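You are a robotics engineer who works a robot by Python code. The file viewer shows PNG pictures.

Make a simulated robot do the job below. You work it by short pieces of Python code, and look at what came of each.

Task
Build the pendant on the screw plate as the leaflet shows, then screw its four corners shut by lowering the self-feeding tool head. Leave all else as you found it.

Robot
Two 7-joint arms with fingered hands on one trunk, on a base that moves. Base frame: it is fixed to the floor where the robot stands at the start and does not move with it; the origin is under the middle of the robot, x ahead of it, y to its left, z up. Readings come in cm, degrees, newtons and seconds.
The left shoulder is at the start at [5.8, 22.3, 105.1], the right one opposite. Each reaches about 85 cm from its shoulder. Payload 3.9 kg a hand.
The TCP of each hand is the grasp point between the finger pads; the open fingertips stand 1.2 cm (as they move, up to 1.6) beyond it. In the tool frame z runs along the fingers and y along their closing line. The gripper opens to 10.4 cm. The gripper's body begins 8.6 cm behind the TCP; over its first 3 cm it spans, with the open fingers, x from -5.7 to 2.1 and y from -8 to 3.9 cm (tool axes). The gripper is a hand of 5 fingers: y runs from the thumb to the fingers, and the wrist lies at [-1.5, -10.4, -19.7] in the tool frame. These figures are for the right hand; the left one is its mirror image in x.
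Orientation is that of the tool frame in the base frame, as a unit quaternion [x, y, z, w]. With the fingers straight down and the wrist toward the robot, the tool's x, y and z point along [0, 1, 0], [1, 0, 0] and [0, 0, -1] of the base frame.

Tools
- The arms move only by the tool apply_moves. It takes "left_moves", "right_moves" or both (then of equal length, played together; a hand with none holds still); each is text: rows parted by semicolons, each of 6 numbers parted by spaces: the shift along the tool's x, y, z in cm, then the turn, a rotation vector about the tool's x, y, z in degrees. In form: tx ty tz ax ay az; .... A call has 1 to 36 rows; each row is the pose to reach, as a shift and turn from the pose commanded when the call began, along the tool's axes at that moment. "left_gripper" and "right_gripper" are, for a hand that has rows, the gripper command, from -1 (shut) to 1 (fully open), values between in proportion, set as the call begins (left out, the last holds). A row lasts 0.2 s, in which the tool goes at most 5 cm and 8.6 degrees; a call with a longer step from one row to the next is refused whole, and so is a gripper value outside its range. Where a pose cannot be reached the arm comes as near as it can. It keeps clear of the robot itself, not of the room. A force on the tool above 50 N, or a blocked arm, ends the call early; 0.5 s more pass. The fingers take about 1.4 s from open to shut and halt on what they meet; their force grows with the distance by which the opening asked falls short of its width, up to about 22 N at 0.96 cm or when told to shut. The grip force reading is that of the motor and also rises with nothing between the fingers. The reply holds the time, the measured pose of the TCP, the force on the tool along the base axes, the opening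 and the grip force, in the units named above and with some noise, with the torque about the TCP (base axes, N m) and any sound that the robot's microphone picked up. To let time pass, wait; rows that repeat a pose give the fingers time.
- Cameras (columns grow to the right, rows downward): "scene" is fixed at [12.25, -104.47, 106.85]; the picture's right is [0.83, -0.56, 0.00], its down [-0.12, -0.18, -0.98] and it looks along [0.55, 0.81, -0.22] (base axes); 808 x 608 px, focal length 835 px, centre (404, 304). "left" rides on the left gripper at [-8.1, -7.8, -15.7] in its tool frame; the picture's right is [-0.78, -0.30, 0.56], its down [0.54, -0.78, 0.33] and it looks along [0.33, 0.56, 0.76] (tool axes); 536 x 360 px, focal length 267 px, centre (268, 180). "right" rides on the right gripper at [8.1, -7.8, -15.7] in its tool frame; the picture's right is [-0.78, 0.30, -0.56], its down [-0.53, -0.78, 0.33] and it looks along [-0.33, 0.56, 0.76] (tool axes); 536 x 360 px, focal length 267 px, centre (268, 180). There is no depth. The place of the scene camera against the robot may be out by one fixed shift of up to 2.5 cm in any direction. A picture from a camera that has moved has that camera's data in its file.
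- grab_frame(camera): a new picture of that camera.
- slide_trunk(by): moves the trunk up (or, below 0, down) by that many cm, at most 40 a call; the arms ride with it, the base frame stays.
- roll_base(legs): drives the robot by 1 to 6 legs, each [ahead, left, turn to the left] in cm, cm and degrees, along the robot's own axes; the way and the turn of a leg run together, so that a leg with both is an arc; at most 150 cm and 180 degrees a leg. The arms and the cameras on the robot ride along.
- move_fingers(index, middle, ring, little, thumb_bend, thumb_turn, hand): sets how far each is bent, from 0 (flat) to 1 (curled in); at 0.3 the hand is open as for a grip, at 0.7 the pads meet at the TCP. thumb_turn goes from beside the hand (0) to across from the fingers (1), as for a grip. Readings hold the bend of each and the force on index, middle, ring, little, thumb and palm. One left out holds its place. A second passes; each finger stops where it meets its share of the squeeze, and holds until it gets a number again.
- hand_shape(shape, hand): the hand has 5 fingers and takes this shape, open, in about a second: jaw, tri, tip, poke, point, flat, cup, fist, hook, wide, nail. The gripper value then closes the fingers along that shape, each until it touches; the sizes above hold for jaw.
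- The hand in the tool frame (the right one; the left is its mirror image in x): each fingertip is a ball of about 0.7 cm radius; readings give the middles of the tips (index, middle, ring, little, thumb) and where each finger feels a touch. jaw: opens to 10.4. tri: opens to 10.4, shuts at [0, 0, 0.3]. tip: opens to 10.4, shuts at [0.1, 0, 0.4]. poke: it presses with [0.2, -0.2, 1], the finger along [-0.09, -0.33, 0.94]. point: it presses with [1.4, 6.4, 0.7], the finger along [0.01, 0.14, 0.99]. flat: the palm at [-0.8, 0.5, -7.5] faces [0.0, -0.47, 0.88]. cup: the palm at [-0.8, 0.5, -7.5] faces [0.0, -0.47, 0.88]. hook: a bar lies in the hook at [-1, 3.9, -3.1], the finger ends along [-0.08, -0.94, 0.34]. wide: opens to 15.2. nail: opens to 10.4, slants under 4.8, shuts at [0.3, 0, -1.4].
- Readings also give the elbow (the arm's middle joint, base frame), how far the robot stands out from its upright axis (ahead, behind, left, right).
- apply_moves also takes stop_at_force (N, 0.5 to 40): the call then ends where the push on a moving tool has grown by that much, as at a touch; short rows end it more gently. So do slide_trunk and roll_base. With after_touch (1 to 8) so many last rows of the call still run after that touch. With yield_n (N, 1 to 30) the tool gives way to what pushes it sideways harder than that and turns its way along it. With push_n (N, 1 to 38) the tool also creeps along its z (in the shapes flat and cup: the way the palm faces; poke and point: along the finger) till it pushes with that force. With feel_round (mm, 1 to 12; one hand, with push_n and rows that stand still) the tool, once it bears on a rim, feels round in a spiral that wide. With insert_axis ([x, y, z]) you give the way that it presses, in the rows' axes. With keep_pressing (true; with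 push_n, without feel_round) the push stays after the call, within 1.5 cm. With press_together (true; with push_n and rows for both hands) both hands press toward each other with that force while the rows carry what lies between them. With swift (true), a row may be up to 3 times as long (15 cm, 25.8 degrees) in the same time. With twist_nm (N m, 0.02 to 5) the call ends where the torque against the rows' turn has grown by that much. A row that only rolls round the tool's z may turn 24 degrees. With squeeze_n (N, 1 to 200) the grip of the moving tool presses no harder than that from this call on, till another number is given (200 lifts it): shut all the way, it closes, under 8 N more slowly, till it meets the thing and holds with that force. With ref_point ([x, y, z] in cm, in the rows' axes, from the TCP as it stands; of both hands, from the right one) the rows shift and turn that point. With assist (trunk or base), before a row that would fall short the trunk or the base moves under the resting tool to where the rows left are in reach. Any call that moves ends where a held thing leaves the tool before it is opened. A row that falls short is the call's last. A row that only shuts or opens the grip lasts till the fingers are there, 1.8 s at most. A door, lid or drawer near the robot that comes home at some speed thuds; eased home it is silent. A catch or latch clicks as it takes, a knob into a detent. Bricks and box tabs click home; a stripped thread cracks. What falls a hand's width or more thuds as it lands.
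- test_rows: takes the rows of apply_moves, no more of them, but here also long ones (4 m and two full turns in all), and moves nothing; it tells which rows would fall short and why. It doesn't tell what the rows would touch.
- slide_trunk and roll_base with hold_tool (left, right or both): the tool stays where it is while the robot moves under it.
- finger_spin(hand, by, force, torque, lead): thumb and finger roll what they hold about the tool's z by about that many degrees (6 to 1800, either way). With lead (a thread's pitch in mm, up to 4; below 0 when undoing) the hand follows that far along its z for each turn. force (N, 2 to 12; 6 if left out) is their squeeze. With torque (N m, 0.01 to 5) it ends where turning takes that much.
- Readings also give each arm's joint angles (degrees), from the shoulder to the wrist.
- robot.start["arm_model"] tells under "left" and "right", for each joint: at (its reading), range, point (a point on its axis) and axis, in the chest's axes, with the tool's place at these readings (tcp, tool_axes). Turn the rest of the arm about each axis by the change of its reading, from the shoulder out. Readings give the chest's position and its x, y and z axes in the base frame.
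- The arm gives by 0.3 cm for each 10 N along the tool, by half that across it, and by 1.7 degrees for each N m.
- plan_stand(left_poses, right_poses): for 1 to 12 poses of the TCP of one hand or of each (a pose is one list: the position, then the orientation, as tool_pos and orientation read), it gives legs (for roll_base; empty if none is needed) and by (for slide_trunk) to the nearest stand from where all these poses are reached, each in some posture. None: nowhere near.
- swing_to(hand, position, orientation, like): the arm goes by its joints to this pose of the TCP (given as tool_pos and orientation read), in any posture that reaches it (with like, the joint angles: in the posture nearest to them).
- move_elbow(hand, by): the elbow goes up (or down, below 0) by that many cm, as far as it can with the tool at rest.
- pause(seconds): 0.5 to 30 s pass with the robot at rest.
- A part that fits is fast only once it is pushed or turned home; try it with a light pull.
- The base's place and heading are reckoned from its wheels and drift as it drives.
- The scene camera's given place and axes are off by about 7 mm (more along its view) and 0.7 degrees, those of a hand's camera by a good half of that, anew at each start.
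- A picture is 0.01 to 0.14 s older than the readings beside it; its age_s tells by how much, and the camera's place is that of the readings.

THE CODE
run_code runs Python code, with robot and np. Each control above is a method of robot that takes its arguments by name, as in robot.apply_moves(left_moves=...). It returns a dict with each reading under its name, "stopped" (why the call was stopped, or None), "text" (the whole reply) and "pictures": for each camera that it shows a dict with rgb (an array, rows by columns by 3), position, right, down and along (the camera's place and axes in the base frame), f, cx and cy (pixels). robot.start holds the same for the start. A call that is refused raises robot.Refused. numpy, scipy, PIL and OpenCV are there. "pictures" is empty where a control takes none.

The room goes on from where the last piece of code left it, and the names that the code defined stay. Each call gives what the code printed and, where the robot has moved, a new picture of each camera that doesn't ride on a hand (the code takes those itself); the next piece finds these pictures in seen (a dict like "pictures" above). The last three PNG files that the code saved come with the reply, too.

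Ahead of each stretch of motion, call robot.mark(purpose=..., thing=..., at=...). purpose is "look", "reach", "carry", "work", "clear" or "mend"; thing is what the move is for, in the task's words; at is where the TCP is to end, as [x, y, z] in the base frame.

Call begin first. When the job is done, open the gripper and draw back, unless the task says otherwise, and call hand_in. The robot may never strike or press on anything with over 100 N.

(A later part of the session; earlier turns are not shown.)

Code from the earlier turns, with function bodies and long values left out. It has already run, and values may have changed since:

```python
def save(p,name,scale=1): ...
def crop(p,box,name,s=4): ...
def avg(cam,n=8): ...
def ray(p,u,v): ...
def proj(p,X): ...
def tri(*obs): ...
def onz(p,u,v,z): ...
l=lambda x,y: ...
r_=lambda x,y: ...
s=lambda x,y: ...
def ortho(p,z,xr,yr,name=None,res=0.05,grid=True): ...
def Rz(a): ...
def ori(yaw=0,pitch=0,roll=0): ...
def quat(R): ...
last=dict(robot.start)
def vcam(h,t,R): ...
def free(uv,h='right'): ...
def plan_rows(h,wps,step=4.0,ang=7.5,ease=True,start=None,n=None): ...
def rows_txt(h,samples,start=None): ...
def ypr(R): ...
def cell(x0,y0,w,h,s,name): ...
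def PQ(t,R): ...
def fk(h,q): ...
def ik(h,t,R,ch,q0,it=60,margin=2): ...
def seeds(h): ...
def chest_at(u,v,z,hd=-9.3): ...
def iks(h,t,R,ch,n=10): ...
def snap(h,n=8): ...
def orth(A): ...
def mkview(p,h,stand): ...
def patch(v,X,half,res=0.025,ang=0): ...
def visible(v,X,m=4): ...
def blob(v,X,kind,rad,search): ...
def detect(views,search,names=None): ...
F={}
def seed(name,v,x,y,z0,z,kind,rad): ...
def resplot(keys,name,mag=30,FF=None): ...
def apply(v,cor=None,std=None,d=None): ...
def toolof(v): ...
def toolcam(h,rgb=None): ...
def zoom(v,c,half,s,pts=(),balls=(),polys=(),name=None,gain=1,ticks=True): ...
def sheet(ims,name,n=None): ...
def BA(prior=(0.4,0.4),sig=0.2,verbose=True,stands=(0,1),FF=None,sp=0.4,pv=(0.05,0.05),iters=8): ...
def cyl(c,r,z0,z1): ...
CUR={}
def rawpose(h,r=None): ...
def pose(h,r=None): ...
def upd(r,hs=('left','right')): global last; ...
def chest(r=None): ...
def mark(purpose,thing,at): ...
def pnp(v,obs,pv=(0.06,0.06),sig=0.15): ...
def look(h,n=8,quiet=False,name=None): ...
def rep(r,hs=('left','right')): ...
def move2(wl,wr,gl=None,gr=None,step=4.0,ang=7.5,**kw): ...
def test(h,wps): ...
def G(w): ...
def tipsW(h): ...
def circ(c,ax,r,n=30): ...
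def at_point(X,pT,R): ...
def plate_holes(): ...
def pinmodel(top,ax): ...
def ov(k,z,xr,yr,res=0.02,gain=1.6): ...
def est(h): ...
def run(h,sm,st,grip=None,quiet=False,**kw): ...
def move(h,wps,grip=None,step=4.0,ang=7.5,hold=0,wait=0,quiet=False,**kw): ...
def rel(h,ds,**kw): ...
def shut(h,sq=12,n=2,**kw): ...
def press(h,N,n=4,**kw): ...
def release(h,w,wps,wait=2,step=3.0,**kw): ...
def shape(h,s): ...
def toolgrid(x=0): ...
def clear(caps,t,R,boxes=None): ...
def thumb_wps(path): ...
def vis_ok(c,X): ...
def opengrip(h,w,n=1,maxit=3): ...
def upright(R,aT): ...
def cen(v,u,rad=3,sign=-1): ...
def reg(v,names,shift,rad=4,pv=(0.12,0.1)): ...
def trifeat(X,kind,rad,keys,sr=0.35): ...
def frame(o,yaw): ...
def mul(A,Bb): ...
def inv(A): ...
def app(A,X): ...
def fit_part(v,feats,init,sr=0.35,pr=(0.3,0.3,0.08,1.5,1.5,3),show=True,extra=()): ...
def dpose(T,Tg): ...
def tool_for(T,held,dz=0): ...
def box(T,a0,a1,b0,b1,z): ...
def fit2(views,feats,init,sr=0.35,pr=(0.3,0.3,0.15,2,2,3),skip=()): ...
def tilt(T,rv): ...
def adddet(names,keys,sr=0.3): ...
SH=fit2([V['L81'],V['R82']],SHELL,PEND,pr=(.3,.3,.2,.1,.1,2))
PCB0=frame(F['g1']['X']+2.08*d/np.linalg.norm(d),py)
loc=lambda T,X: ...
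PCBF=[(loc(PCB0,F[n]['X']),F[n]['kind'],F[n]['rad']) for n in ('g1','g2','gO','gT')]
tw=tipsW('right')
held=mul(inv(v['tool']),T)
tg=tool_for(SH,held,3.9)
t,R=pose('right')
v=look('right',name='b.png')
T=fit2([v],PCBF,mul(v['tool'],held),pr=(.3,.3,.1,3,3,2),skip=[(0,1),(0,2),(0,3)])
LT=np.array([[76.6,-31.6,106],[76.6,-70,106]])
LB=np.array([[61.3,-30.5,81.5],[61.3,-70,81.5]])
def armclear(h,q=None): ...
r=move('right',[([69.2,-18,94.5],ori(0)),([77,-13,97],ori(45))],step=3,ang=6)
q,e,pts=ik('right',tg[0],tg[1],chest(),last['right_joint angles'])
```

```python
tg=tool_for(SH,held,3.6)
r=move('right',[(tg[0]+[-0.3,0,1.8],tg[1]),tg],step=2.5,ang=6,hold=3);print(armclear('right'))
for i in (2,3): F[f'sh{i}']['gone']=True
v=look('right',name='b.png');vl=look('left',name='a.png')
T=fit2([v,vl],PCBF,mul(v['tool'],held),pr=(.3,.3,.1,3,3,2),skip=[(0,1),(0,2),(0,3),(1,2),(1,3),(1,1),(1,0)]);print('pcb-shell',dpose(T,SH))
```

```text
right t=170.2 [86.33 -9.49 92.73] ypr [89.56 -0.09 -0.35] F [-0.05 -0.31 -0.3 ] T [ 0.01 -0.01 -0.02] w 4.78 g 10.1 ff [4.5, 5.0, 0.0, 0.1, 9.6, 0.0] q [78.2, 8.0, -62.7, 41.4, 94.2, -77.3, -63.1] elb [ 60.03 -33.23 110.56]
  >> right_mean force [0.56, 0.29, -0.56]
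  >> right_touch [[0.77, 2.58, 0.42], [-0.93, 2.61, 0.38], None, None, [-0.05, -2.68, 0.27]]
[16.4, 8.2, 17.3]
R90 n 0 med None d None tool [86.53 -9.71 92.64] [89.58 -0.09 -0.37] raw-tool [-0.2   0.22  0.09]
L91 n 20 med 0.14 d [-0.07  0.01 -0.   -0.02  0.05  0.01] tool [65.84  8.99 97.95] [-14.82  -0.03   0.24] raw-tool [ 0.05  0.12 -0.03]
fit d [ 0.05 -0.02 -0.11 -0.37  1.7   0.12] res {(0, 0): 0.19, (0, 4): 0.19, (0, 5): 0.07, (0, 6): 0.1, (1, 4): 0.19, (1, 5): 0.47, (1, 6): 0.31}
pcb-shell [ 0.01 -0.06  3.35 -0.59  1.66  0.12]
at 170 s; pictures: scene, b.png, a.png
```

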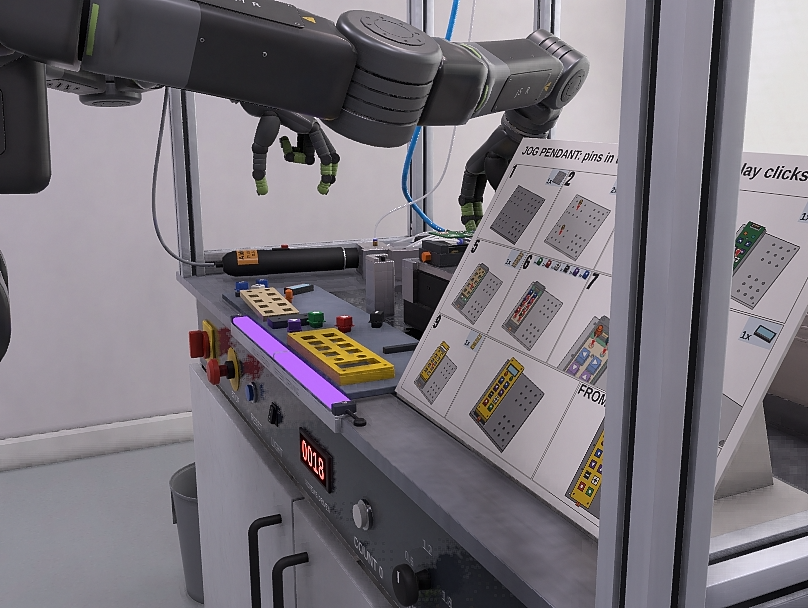

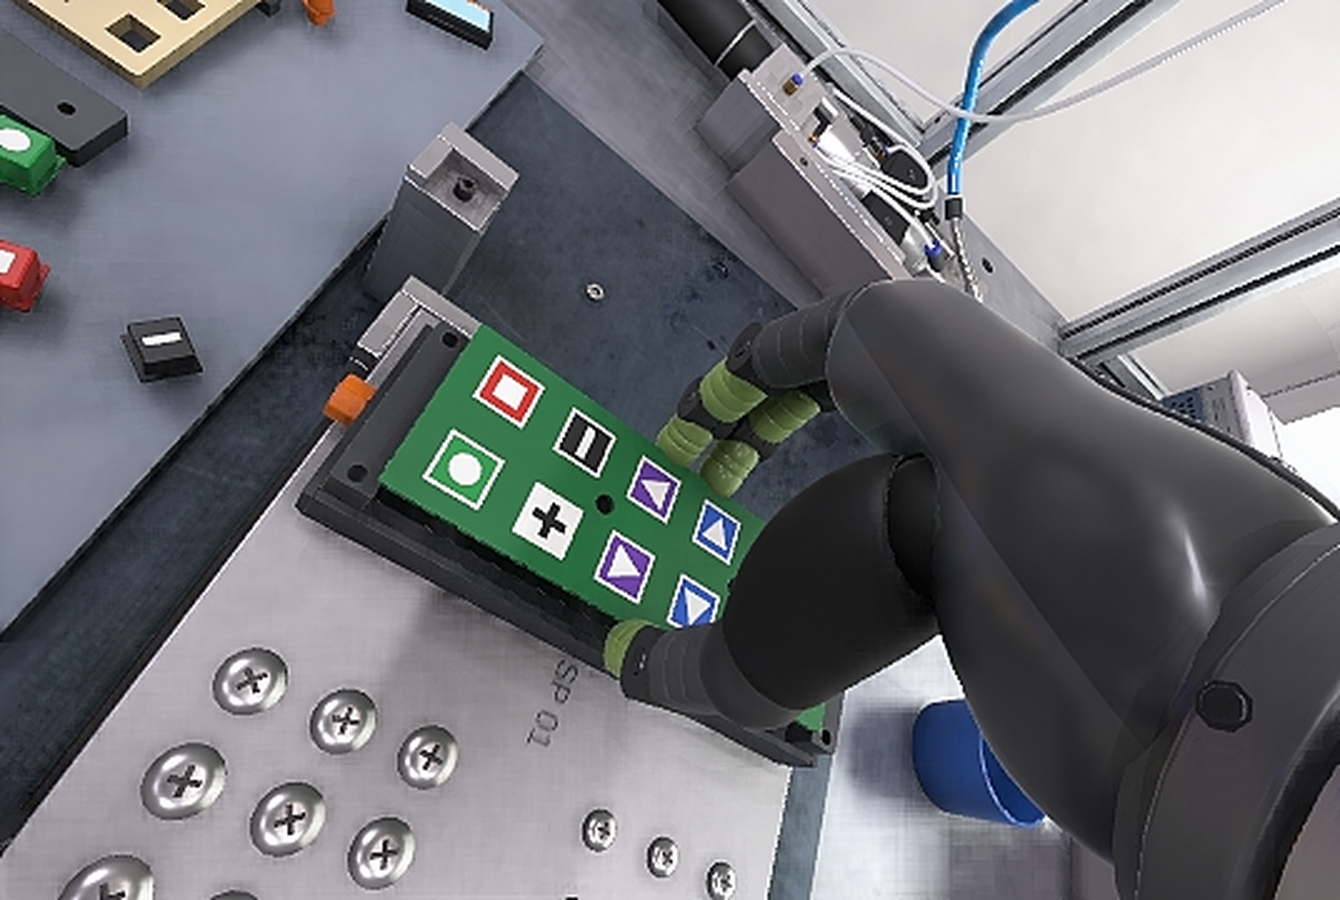

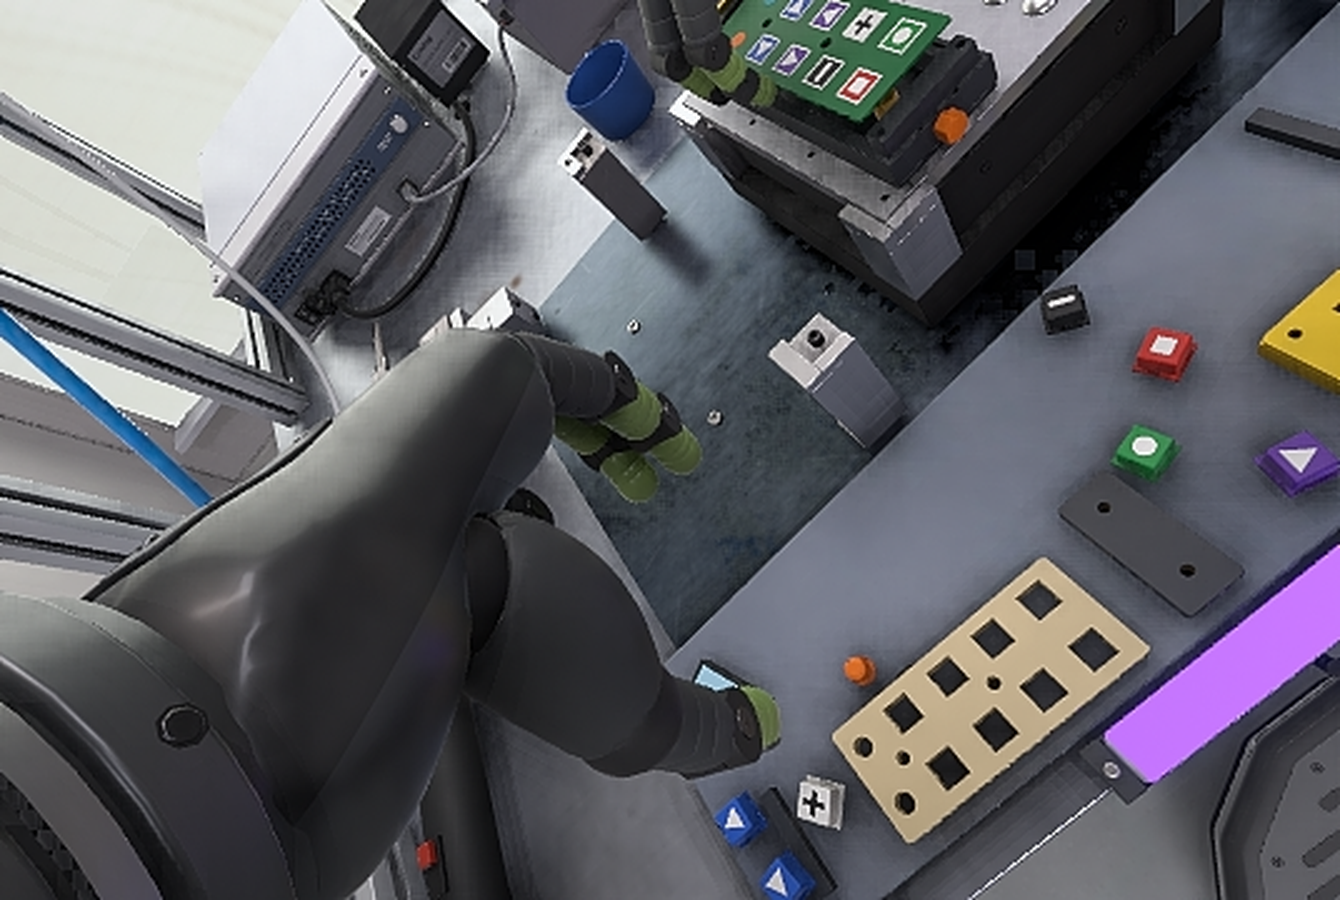

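```python
import inspect
F['sh2']['gone']=None;F['sh3']['gone']=None
save(v,'r.png',2.5)
for n in ['sh0','sh1','sh2','sh3','w1','w2','kK','pa','pb','pc','pd','pe','pf']:
    print(n,proj(v,F[n]['X']))
print(v['k'],v['position'],v['tool'],v['t_raw'])
```

```text
sh0 [142.22 184.63]
sh1 [179.67 131.78]
sh2 [339.21 239.4 ]
sh3 [330.49 291.69]
w1 [301.03 162.56]
w2 [238.19 114.49]
kK [ 64.18 132.11]
pa [172.47 133.5 ]
pb [ -2.99 374.37]
pc [323.32 233.98]
pd [279.02 447.97]
pe [231.7  174.08]
pf [279.67 206.1 ]
R90 [ 78.54 -18.36 108.03] (array([86.53, -9.71, 92.64]), array([[-1.  ,  0.01,  0.01],
       [ 0.01,  1.  , -0.  ],
       [-0.01, -0.  , -1.  ]])) (array([86.33, -9.49, 92.73]), array([[-1.  ,  0.01,  0.01],
       [ 0.01,  1.  , -0.  ],
       [-0.01, -0.  , -1.  ]]))
at 170 s; pictures: r.png
```

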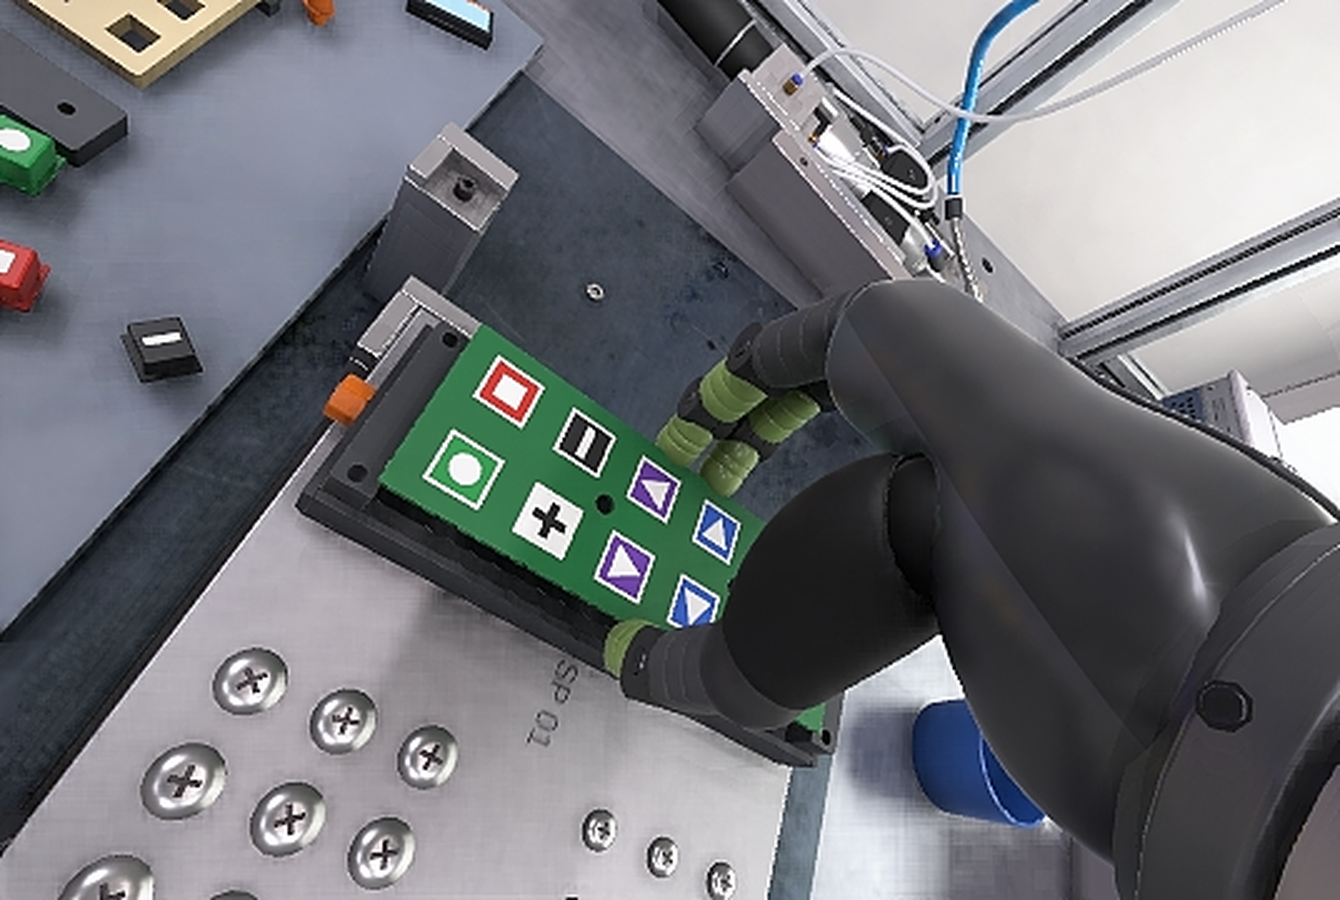

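```python
ob={}
for n,u0,rad,sg in [('sh0',(142.7,188.8),4,-1),('sh1',(180,136),3,-1),('sh3',(330.4,294.8),3,-1),('w2',(238,116.8),2,-1),('kK',(65.2,136),8,1)]:
    ob[n]=cen(v,np.array(u0),rad,sg);print(n,ob[n],ob[n]-proj(v,F[n]['X']))
e=pnp(v,[(F[n]['X'],o) for n,o in ob.items()],pv=(0.2,0.3),sig=0.3);print(e,v['d'])
CUR['right']=v['tool']=toolof(v);print(v['tool'][0],ypr(v['tool'][1]))
T=fit2([v],PCBF,mul(v['tool'],held))
print(loc(SH,T[0]) if True else None, T[1])
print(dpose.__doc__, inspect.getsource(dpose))
vl=look('left'); sc=look('scene')
zs=[zoom(v,(215,190),110,4,polys=[box(T,-7.3,7.3,-2.5,2.5,0),box(SH,-8.75,8.75,-3,3,1.65),box(SH,-8.75,-7.4,-3,3,2.75)],gain=1.6)]
sheet(zs,'z.png'); save(vl,'l.png',2.5)
c=proj(sc,app(SH,[-3,0,2]));zoom(sc,c,70,7,polys=[box(T,-7.3,7.3,-2.5,2.5,0)],name='s.png',gain=1.4)
```

```text
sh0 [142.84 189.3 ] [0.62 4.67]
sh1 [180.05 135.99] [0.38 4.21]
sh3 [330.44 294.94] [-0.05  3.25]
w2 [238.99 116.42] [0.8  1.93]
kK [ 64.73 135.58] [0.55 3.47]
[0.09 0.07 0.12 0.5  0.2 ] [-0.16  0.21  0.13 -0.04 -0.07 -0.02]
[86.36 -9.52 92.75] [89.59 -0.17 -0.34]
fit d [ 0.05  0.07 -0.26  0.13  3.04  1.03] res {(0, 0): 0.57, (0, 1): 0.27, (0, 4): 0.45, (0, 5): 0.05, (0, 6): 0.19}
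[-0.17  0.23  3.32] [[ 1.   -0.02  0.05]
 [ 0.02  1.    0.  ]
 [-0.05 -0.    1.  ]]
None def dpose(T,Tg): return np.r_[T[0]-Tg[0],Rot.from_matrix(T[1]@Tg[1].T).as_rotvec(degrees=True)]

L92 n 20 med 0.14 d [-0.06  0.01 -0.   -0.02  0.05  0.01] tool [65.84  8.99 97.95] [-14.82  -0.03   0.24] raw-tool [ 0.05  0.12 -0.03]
at 170 s; pictures: z.png, l.png, s.png
```

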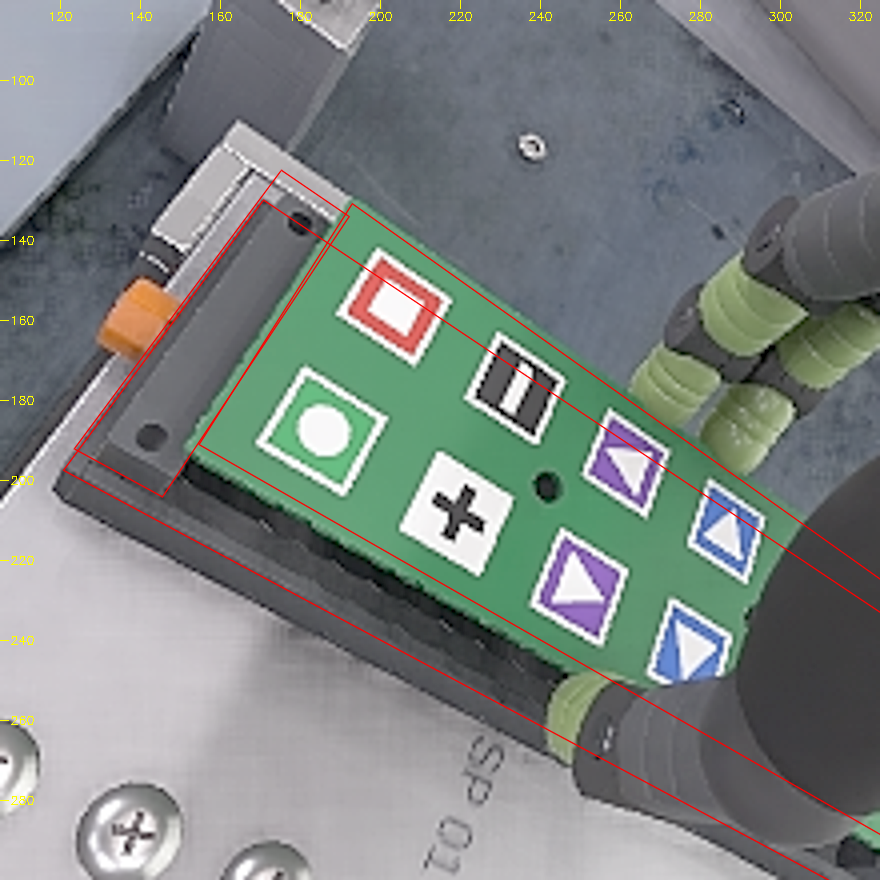

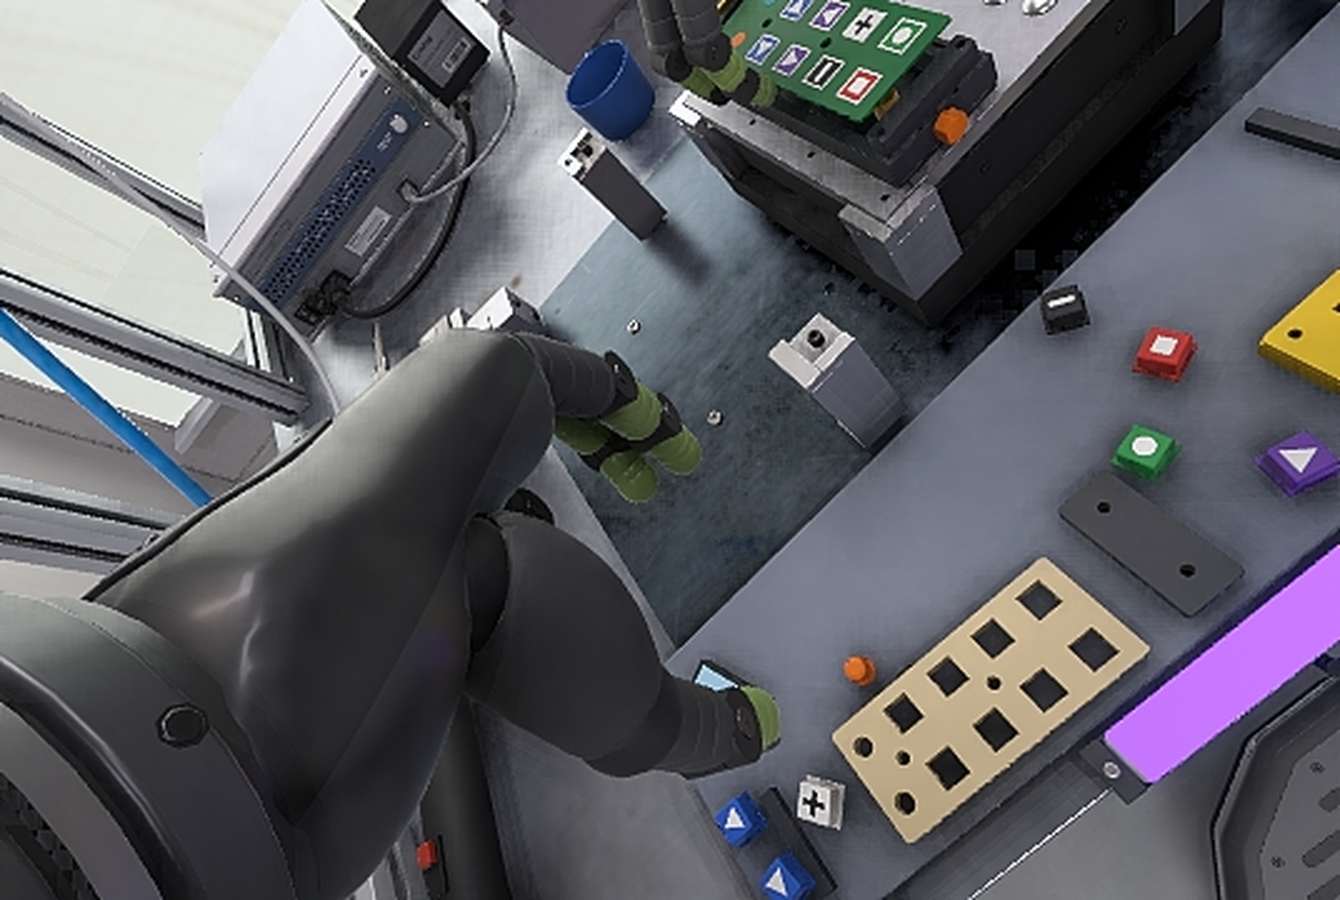

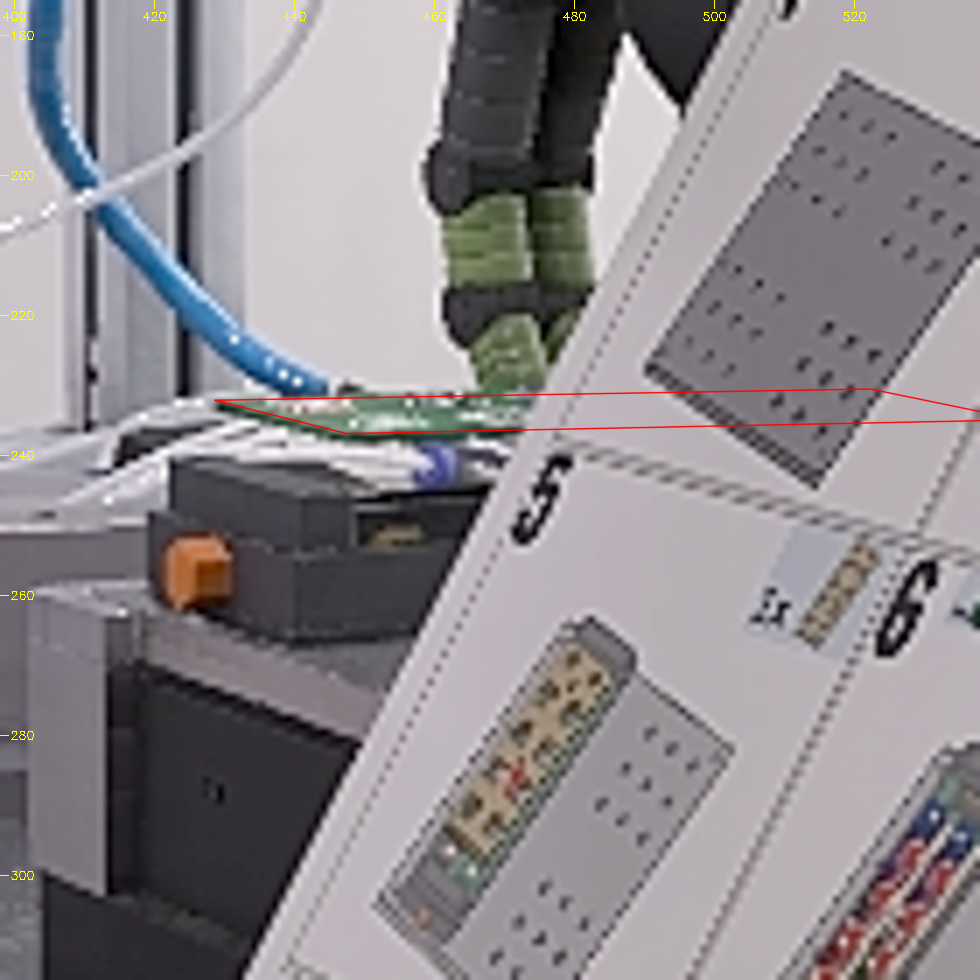

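```python
PF2=PCBF+[(np.array([-3.33,1.3,0]),'white',0.3)]
T=fit2([v,vl],PF2,T,skip=[(0,1)])
print(dpose(T,SH))
a=zoom(v,(245,215),100,5,polys=[box(T,-7.3,7.3,-2.5,2.5,0)]+[box(T,a-.78,a+.78,b-.78,b+.78,0) for a in (-5.84,-3.33,-.83,1.68) for b in (-1.3,1.3)],gain=1.6)
b=zoom(vl,(335,50),50,10,polys=[box(T,-7.3,7.3,-2.5,2.5,0)]+[box(T,a-.78,a+.78,b-.78,b+.78,0) for a in (-5.84,-3.33,-.83,1.68) for b in (-1.3,1.3)],pts=[F['sh0']['X'],F['sh1']['X']],gain=1.6)
sheet([a,b],'z.png')
```

```text
fit d [-0.02 -0.13  0.24  0.06 -1.39 -0.72] res {(0, 0): 0.38, (0, 4): 0.13, (0, 5): 0.2, (0, 6): 0.24, (0, 7): 0.24, (1, 0): 0.16, (1, 1): 0.04, (1, 2): 0.11, (1, 4): 0.04, (1, 5): 0.04, (1, 6): 0.08, (1, 7): 0.81}
[-0.19  0.1   3.56 -0.1   1.64  0.32]
at 170 s; pictures: z.png
```

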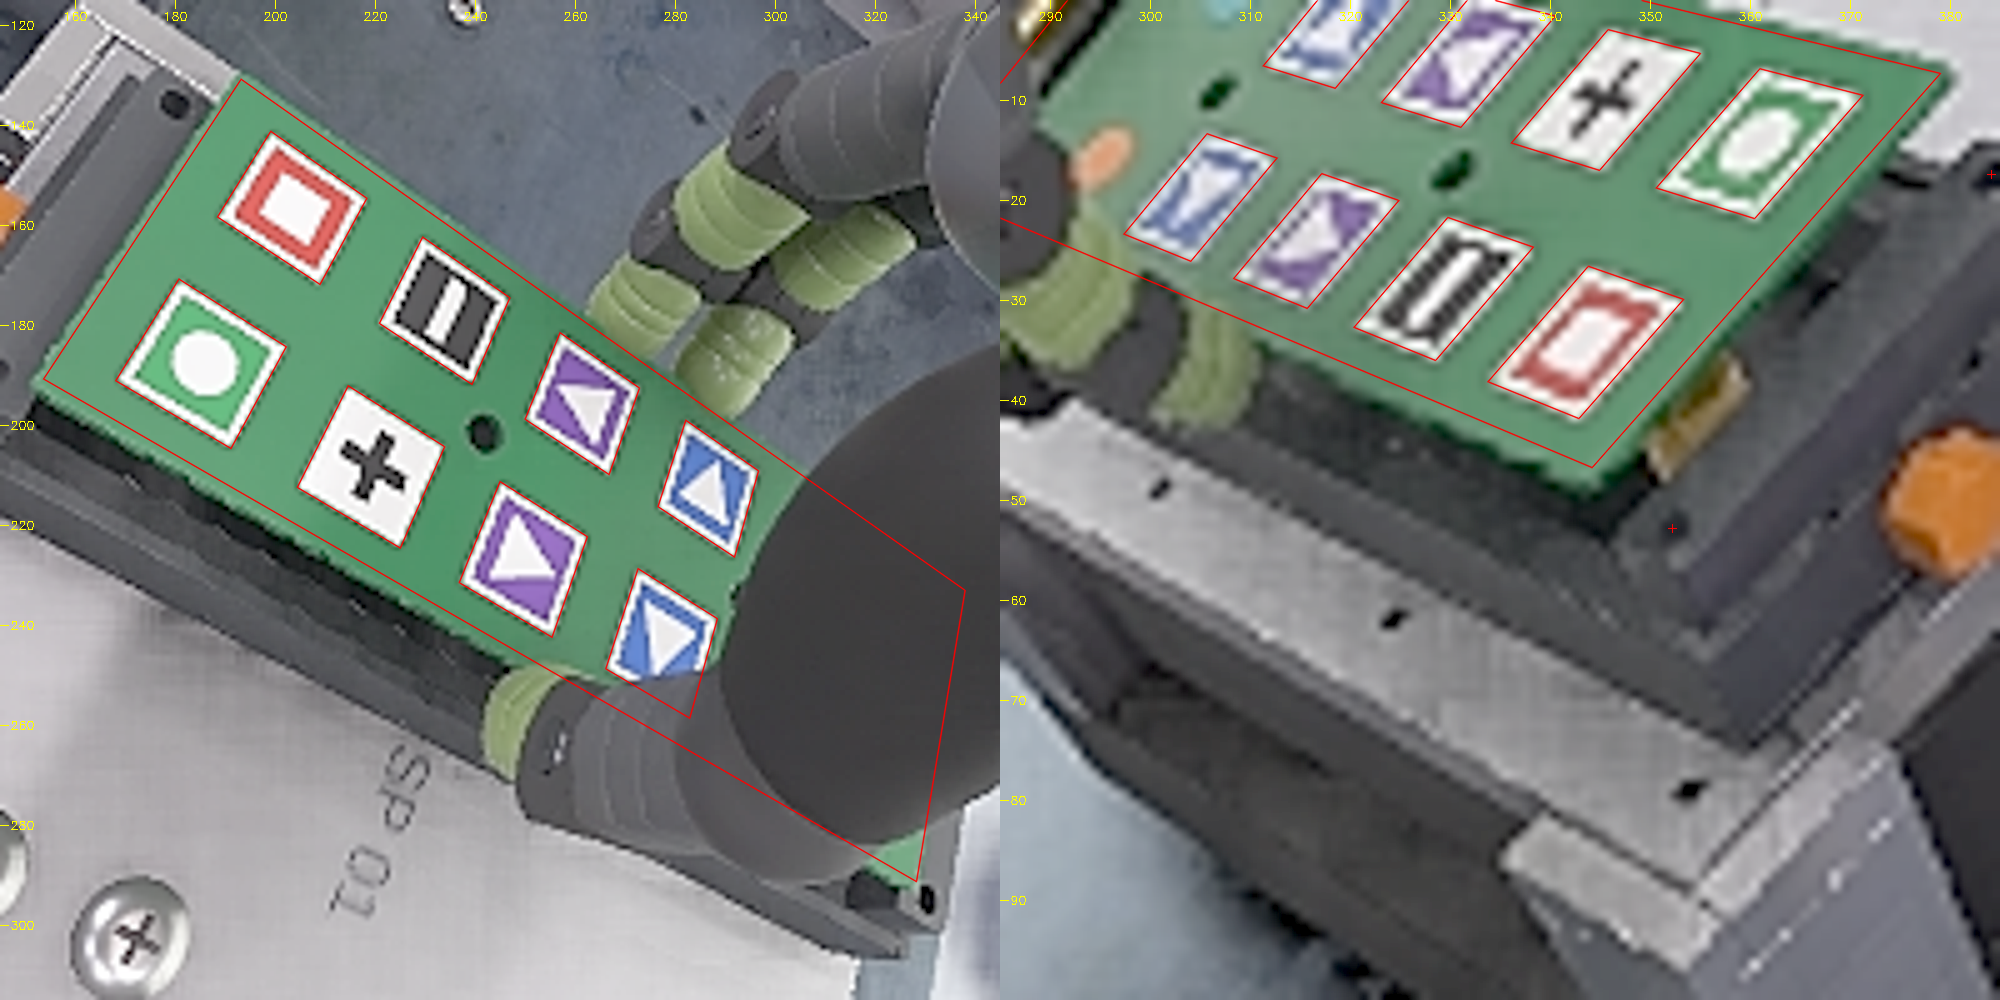

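```python
held=mul(inv(v['tool']),T);print(held)
tg=tool_for(SH,held,3.1);print(tg[0],ypr(tg[1]))
mark('carry','green circuit board',tool_for(SH,held,1.7)[0])
r=move('right',[tg],step=0.4,hold=2,stop_at_force=4)
v=look('right');vl=look('left')
T=fit2([v,vl],PF2,mul(v['tool'],held),skip=[(0,1)]);print(dpose(T,SH))
```

```text
(array([ 0.25, -0.15,  0.16]), array([[-1.  ,  0.01, -0.03],
       [ 0.01,  1.  , -0.  ],
       [ 0.03, -0.  , -1.  ]]))
[86.54 -9.62 92.3 ] [89.26 -0.05 -1.98]
right t=171.4 [86.4  -9.55 92.24] ypr [89.56 -0.21 -1.63] F [ 0.08 -0.49 -0.6 ] T [ 0.   -0.02  0.01] w 4.75 g 10.1 ff [4.5, 5.0, 0.0, 0.1, 9.6, 0.0] q [77.4, 8.7, -62.8, 43.1, 93.5, -75.8, -63.1] elb [ 59.99 -33.38 110.3 ]
  >> right_mean force [0.12, -0.03, -0.42]
  >> right_touch [[0.72, 2.67, 0.37], [-0.9, 2.57, 0.43], None, None, [0.01, -2.64, 0.33]]
R94 n 6 med 0.09 d [-0.09  0.07 -0.03  0.11 -0.09 -0.04] tool [86.48 -9.45 92.26] [89.67  0.03 -1.67] raw-tool [-0.08 -0.1  -0.02]
L95 n 20 med 0.11 d [ 0.09 -0.02 -0.09 -0.02  0.06  0.07] tool [65.86  9.05 97.91] [-14.83  -0.04   0.14] raw-tool [ 0.04 -0.03 -0.02]
fit d [ 0.01  0.01 -0.02 -0.27 -0.11 -0.16] res {(0, 0): 0.31, (0, 4): 0.07, (0, 5): 0.13, (0, 6): 0.14, (0, 7): 0.44, (1, 0): 0.15, (1, 1): 0.1, (1, 2): 0.04, (1, 4): 0.01, (1, 5): 0.04, (1, 6): 0.16, (1, 7): 0.4}
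[-0.06  0.17  3.04 -0.19  0.21  0.24]
at 171 s; pictures: scene
```

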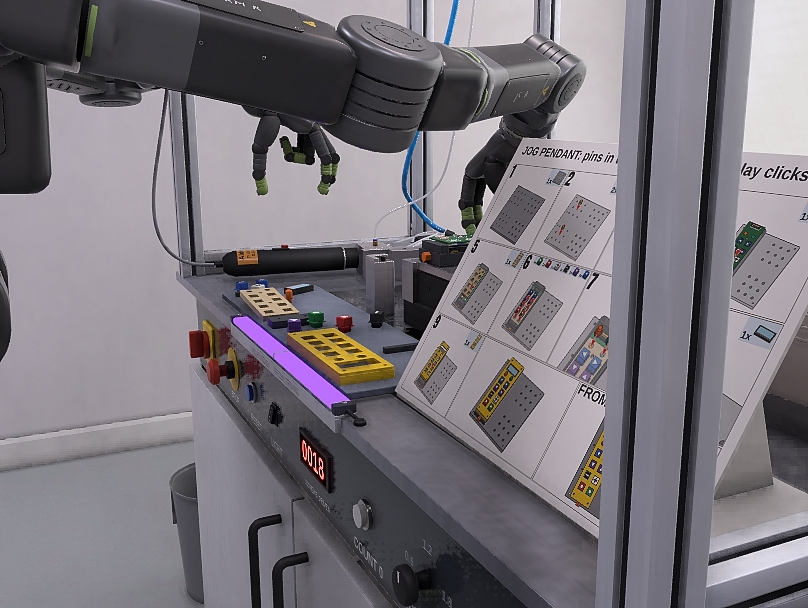

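```python
def corr(h,T,Tg,frac=1.0,**kw):
    # shift the commanded pose so that the held frame T goes to Tg
    st=est(h);tool=CUR[h];D=mul(Tg,inv(T));nt=mul(D,tool)
    tg=(st[0]+(nt[0]-tool[0]),D[1]@st[1])
    return move(h,[tg],**kw)
r=corr('right',T,(SH[0]+[0,0,2.95],SH[1]),step=0.3,hold=2,stop_at_force=4)
v=look('right');vl=look('left')
T=fit2([v,vl],PF2,mul(v['tool'],held),skip=[(0,1)]);print(dpose(T,SH))
```

```text
right t=173.0 [86.52 -9.68 92.27] ypr [89.22  0.1  -2.41] F [ 0.05 -0.3   0.2 ] T [-0.03  0.04 -0.03] w 4.24 g 10.3 ff [0.1, 0.0, 0.0, 0.0, 0.1, 0.0] q [76.9, 9.7, -62.7, 45.1, 93.1, -75.0, -62.2] elb [ 59.9  -34.25 109.81]
  >> right_mean force [0.12, 0.02, -0.21]
R96 n 6 med 0.09 d [-0.13  0.1   0.11  0.08 -0.04 -0.  ] tool [86.47 -9.68 92.25] [89.17  0.23 -2.26] raw-tool [0.05 0.   0.02]
L97 n 21 med 0.1 d [ 0.09 -0.02 -0.09 -0.02  0.04  0.06] tool [65.85  9.03 97.92] [-14.82  -0.03   0.16] raw-tool [ 0.06 -0.02 -0.03]
fit d [ 0.34 -0.06  0.02 -0.1   0.23  1.14] res {(0, 5): 0.01}
[ 0.27 -0.12  3.07  0.18 -0.05  1.04]
at 174 s; pictures: scene
```

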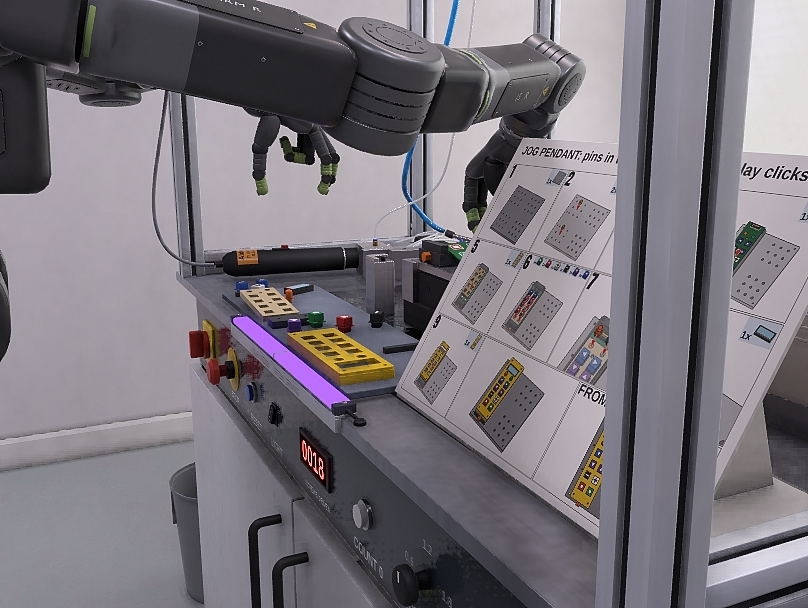

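```python
print(r['text'][:1500])
sc=look('scene')
save(v,'r.png',2.5)
b=zoom(vl,(335,50),50,10,gain=1.6)
c=zoom(sc,proj(sc,app(SH,[-3,0,2])),50,10,gain=1.4)
sheet([b,c],'z.png')
```

```text
time: 173.0
left_tool_pos: [66.51, -1.64, 97.89]
left_orientation: [0.839, 0.545, 0.001, -0.002]
left_contact_force: [0.7, 0.6, 1.0]
left_mean force: [-0.28, -0.04, 0.27]
left_ft_torque: [0.02, -0.01, 0.0]
left_grip_width: 6.98
left_grasp_force: 0.0
left_shape: tri
left_bend: [0.44, 0.44, 0.95, 0.96, 0.43, 0.99]
left_finger forces: [0.0, 0.1, 0.0, 0.0, 0.1, 0.0]
left_fingertips: [[-0.86, 4.08, 0.37], [0.87, 4.13, 0.45], [2.55, -0.76, -5.69], [3.58, -0.79, -6.26], [0.0, -4.2, 0.32]]
left_joint angles: [79.4, 59.2, -75.4, 135.0, 55.8, -78.7, 61.0]
left_elbow: [52.17, 33.33, 114.27]
right_tool_pos: [83.86, -23.39, 92.27]
right_orientation: [0.087, 0.996, -0.001, 0.021]
right_contact_force: [0.0, -0.3, 0.2]
right_mean force: [0.12, 0.02, -0.21]
right_ft_torque: [-0.02, 0.04, -0.03]
right_grip_width: 4.24
right_grasp_force: 10.3
right_shape: tri
right_bend: [0.55, 0.55, 1.0, 1.0, 0.55, 1.0]
right_finger forces: [0.1, 0.0, 0.0, 0.0, 0.1, 0.0]
right_fingertips: [[0.77, 2.71, 0.32], [-0.96, 2.72, 0.21], [-2.57, -0.4, -6.62], [-3.77, -0.56, -6.94], [-0.04, -2.55, 0.19]]
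right_joint angles: [76.9, 9.7, -62.7, 45.1, 93.1, -75.0, -62.2]
right_elbow: [53.65, -43.39, 109.81]
right joints allow a turn about the tool's z of: [170.0, -10.0]
trunk travel left (down, up): [-29.3, 9.8]
robot x, y, heading: [24.63, -11.97, -9.2]
stands out: [66.3, 37.1, 56.3, 33.9]
chest position: [22.77, -11.7, 117.71]
chest axes: [[0.9867, -0.1577, -0.039], [0.1578, 0.9875, -0.001], [0.0387, -0.0051, 0.9992]]
at 175 s; pictures: r.png, z.png
```

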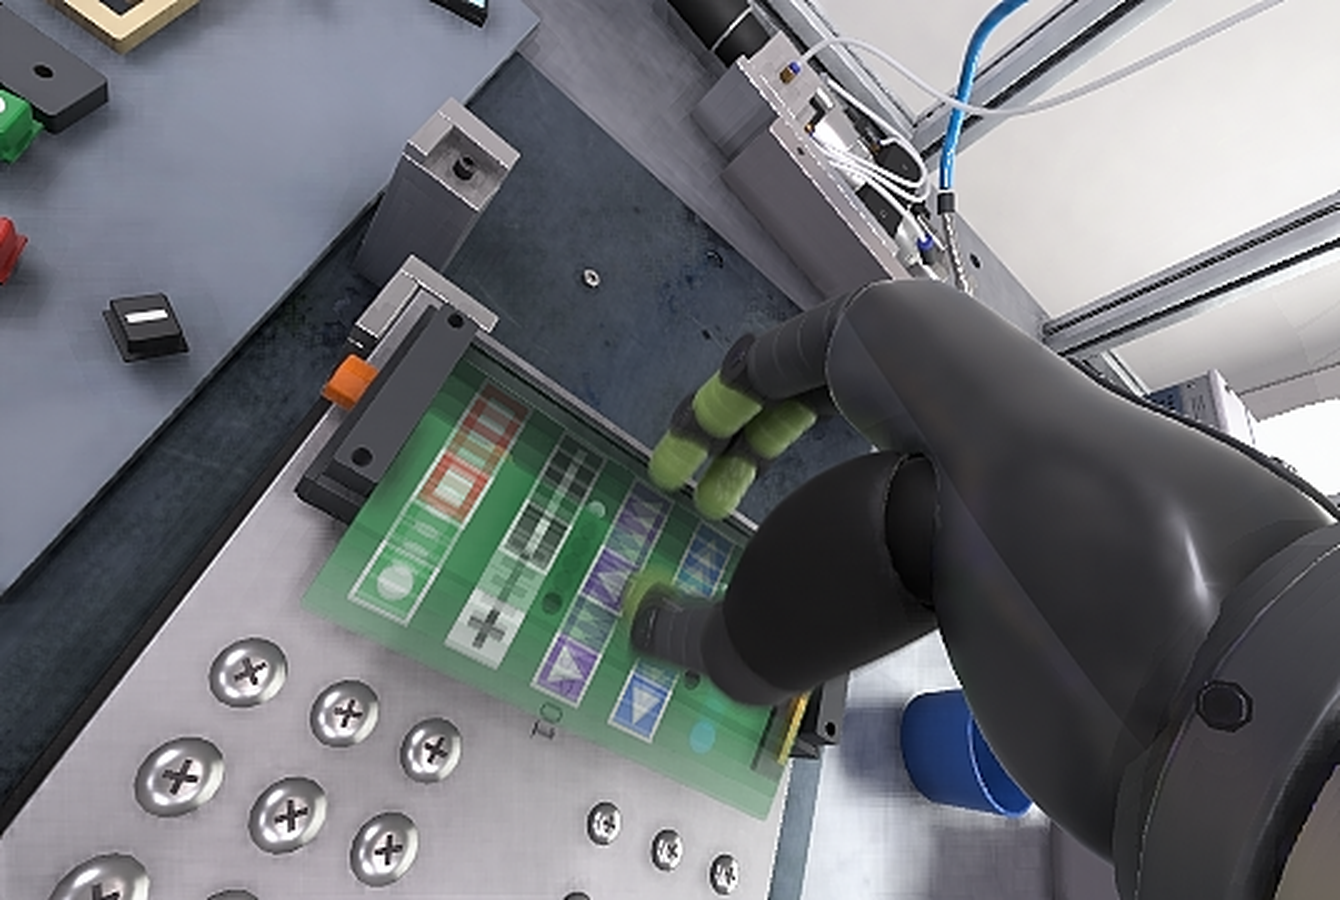

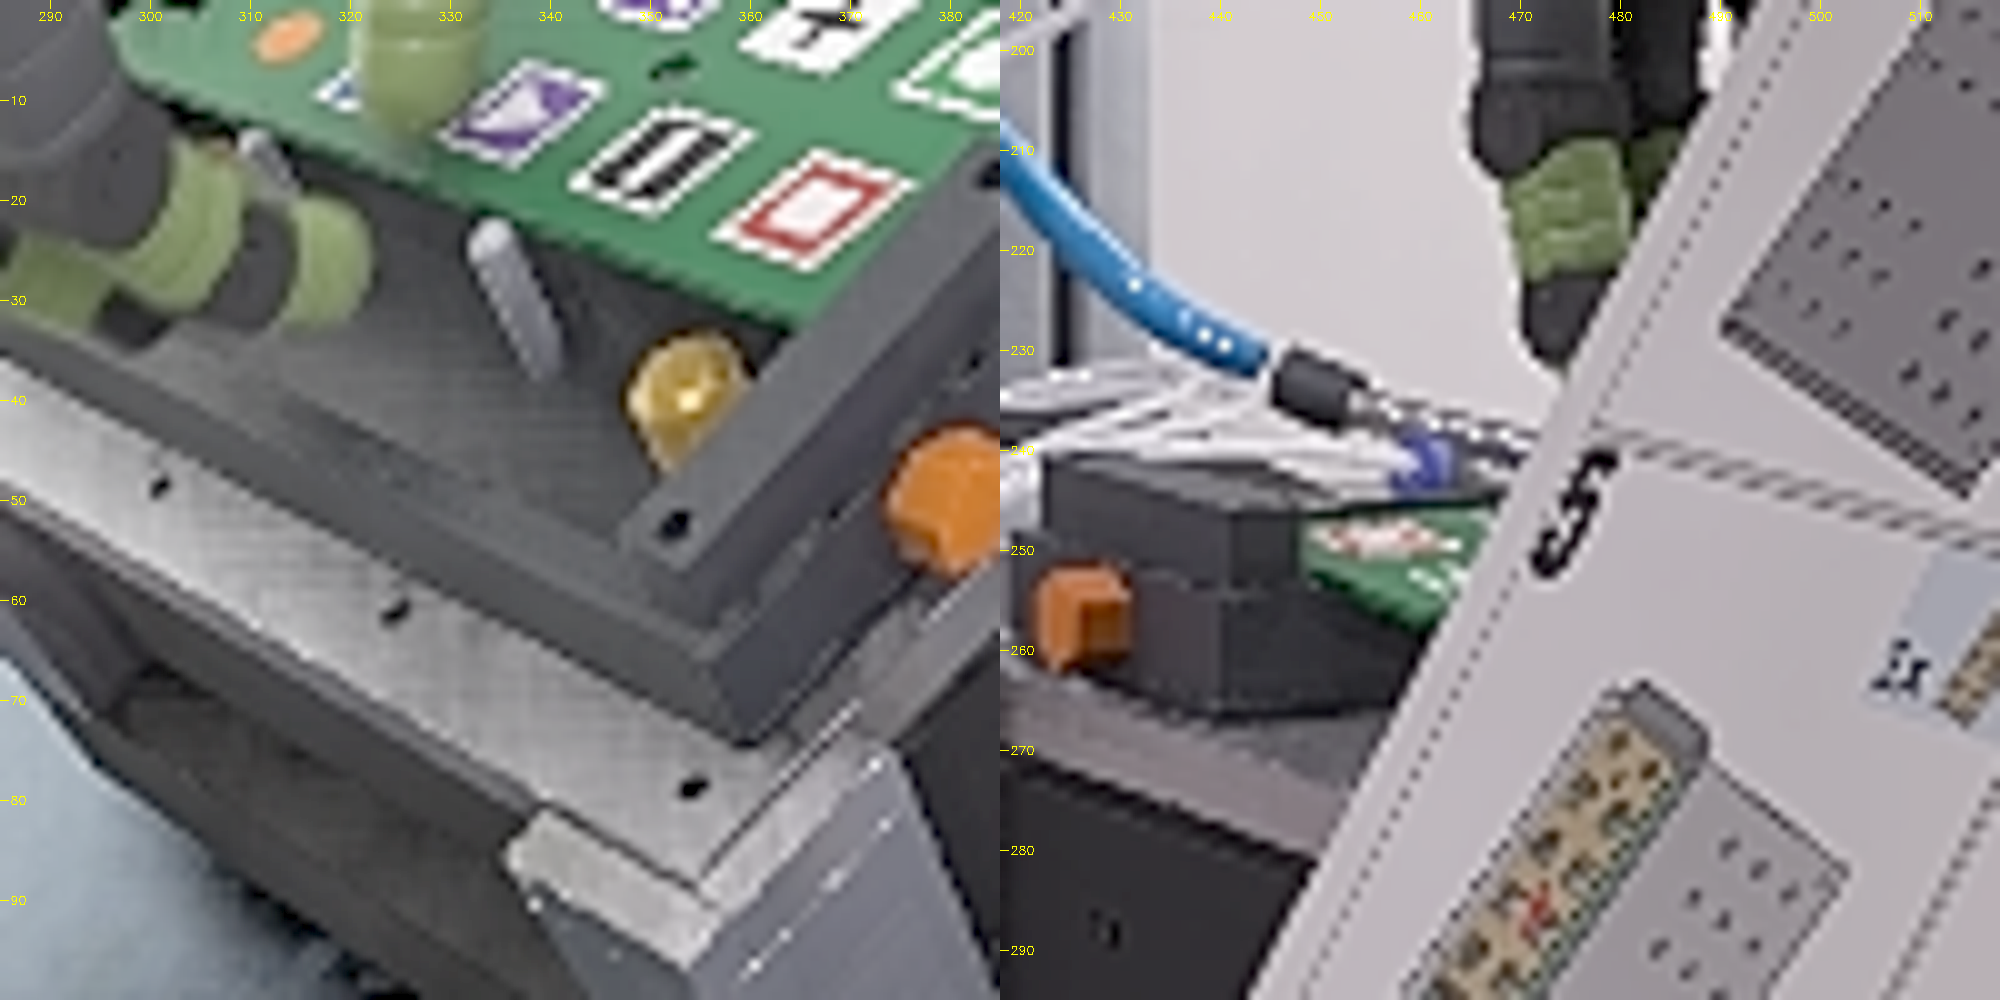

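```python
r=upd(robot.pause(seconds=0.5));rep(r,('right',))
v=look('right');vl=look('left');sc=look('scene')
save(v,'r.png',2.5)
b=zoom(vl,(350,50),50,10,gain=1.6)
c=zoom(sc,proj(sc,app(SH,[-3,0,2])),50,10,gain=1.4)
sheet([b,c],'z.png')
```

```text
right t=175.5 [86.51 -9.69 92.27] ypr [89.1   0.1  -2.41] F [ 1.14  0.49 -0.3 ] T [-0.02 -0.    0.  ] w 0.0 g 10.3 ff [0.1, 0.0, 0.0, 0.0, 0.0, 0.1] q [76.9, 9.7, -62.7, 45.1, 93.1, -75.0, -62.2] elb [ 59.9  -34.25 109.81]
  >> right_mean force [-0.48, 0.15, -0.03]
R99 n 6 med 0.11 d [-0.13  0.09  0.11  0.08 -0.05 -0.  ] tool [86.47 -9.69 92.25] [89.15  0.22 -2.25] raw-tool [ 0.04 -0.    0.02]
L100 n 22 med 0.1 d [ 0.08 -0.01 -0.09  0.    0.05  0.04] tool [65.85  9.05 97.92] [-14.82  -0.     0.14] raw-tool [ 0.06 -0.03 -0.03]
at 175 s; pictures: scene, r.png, z.png
```

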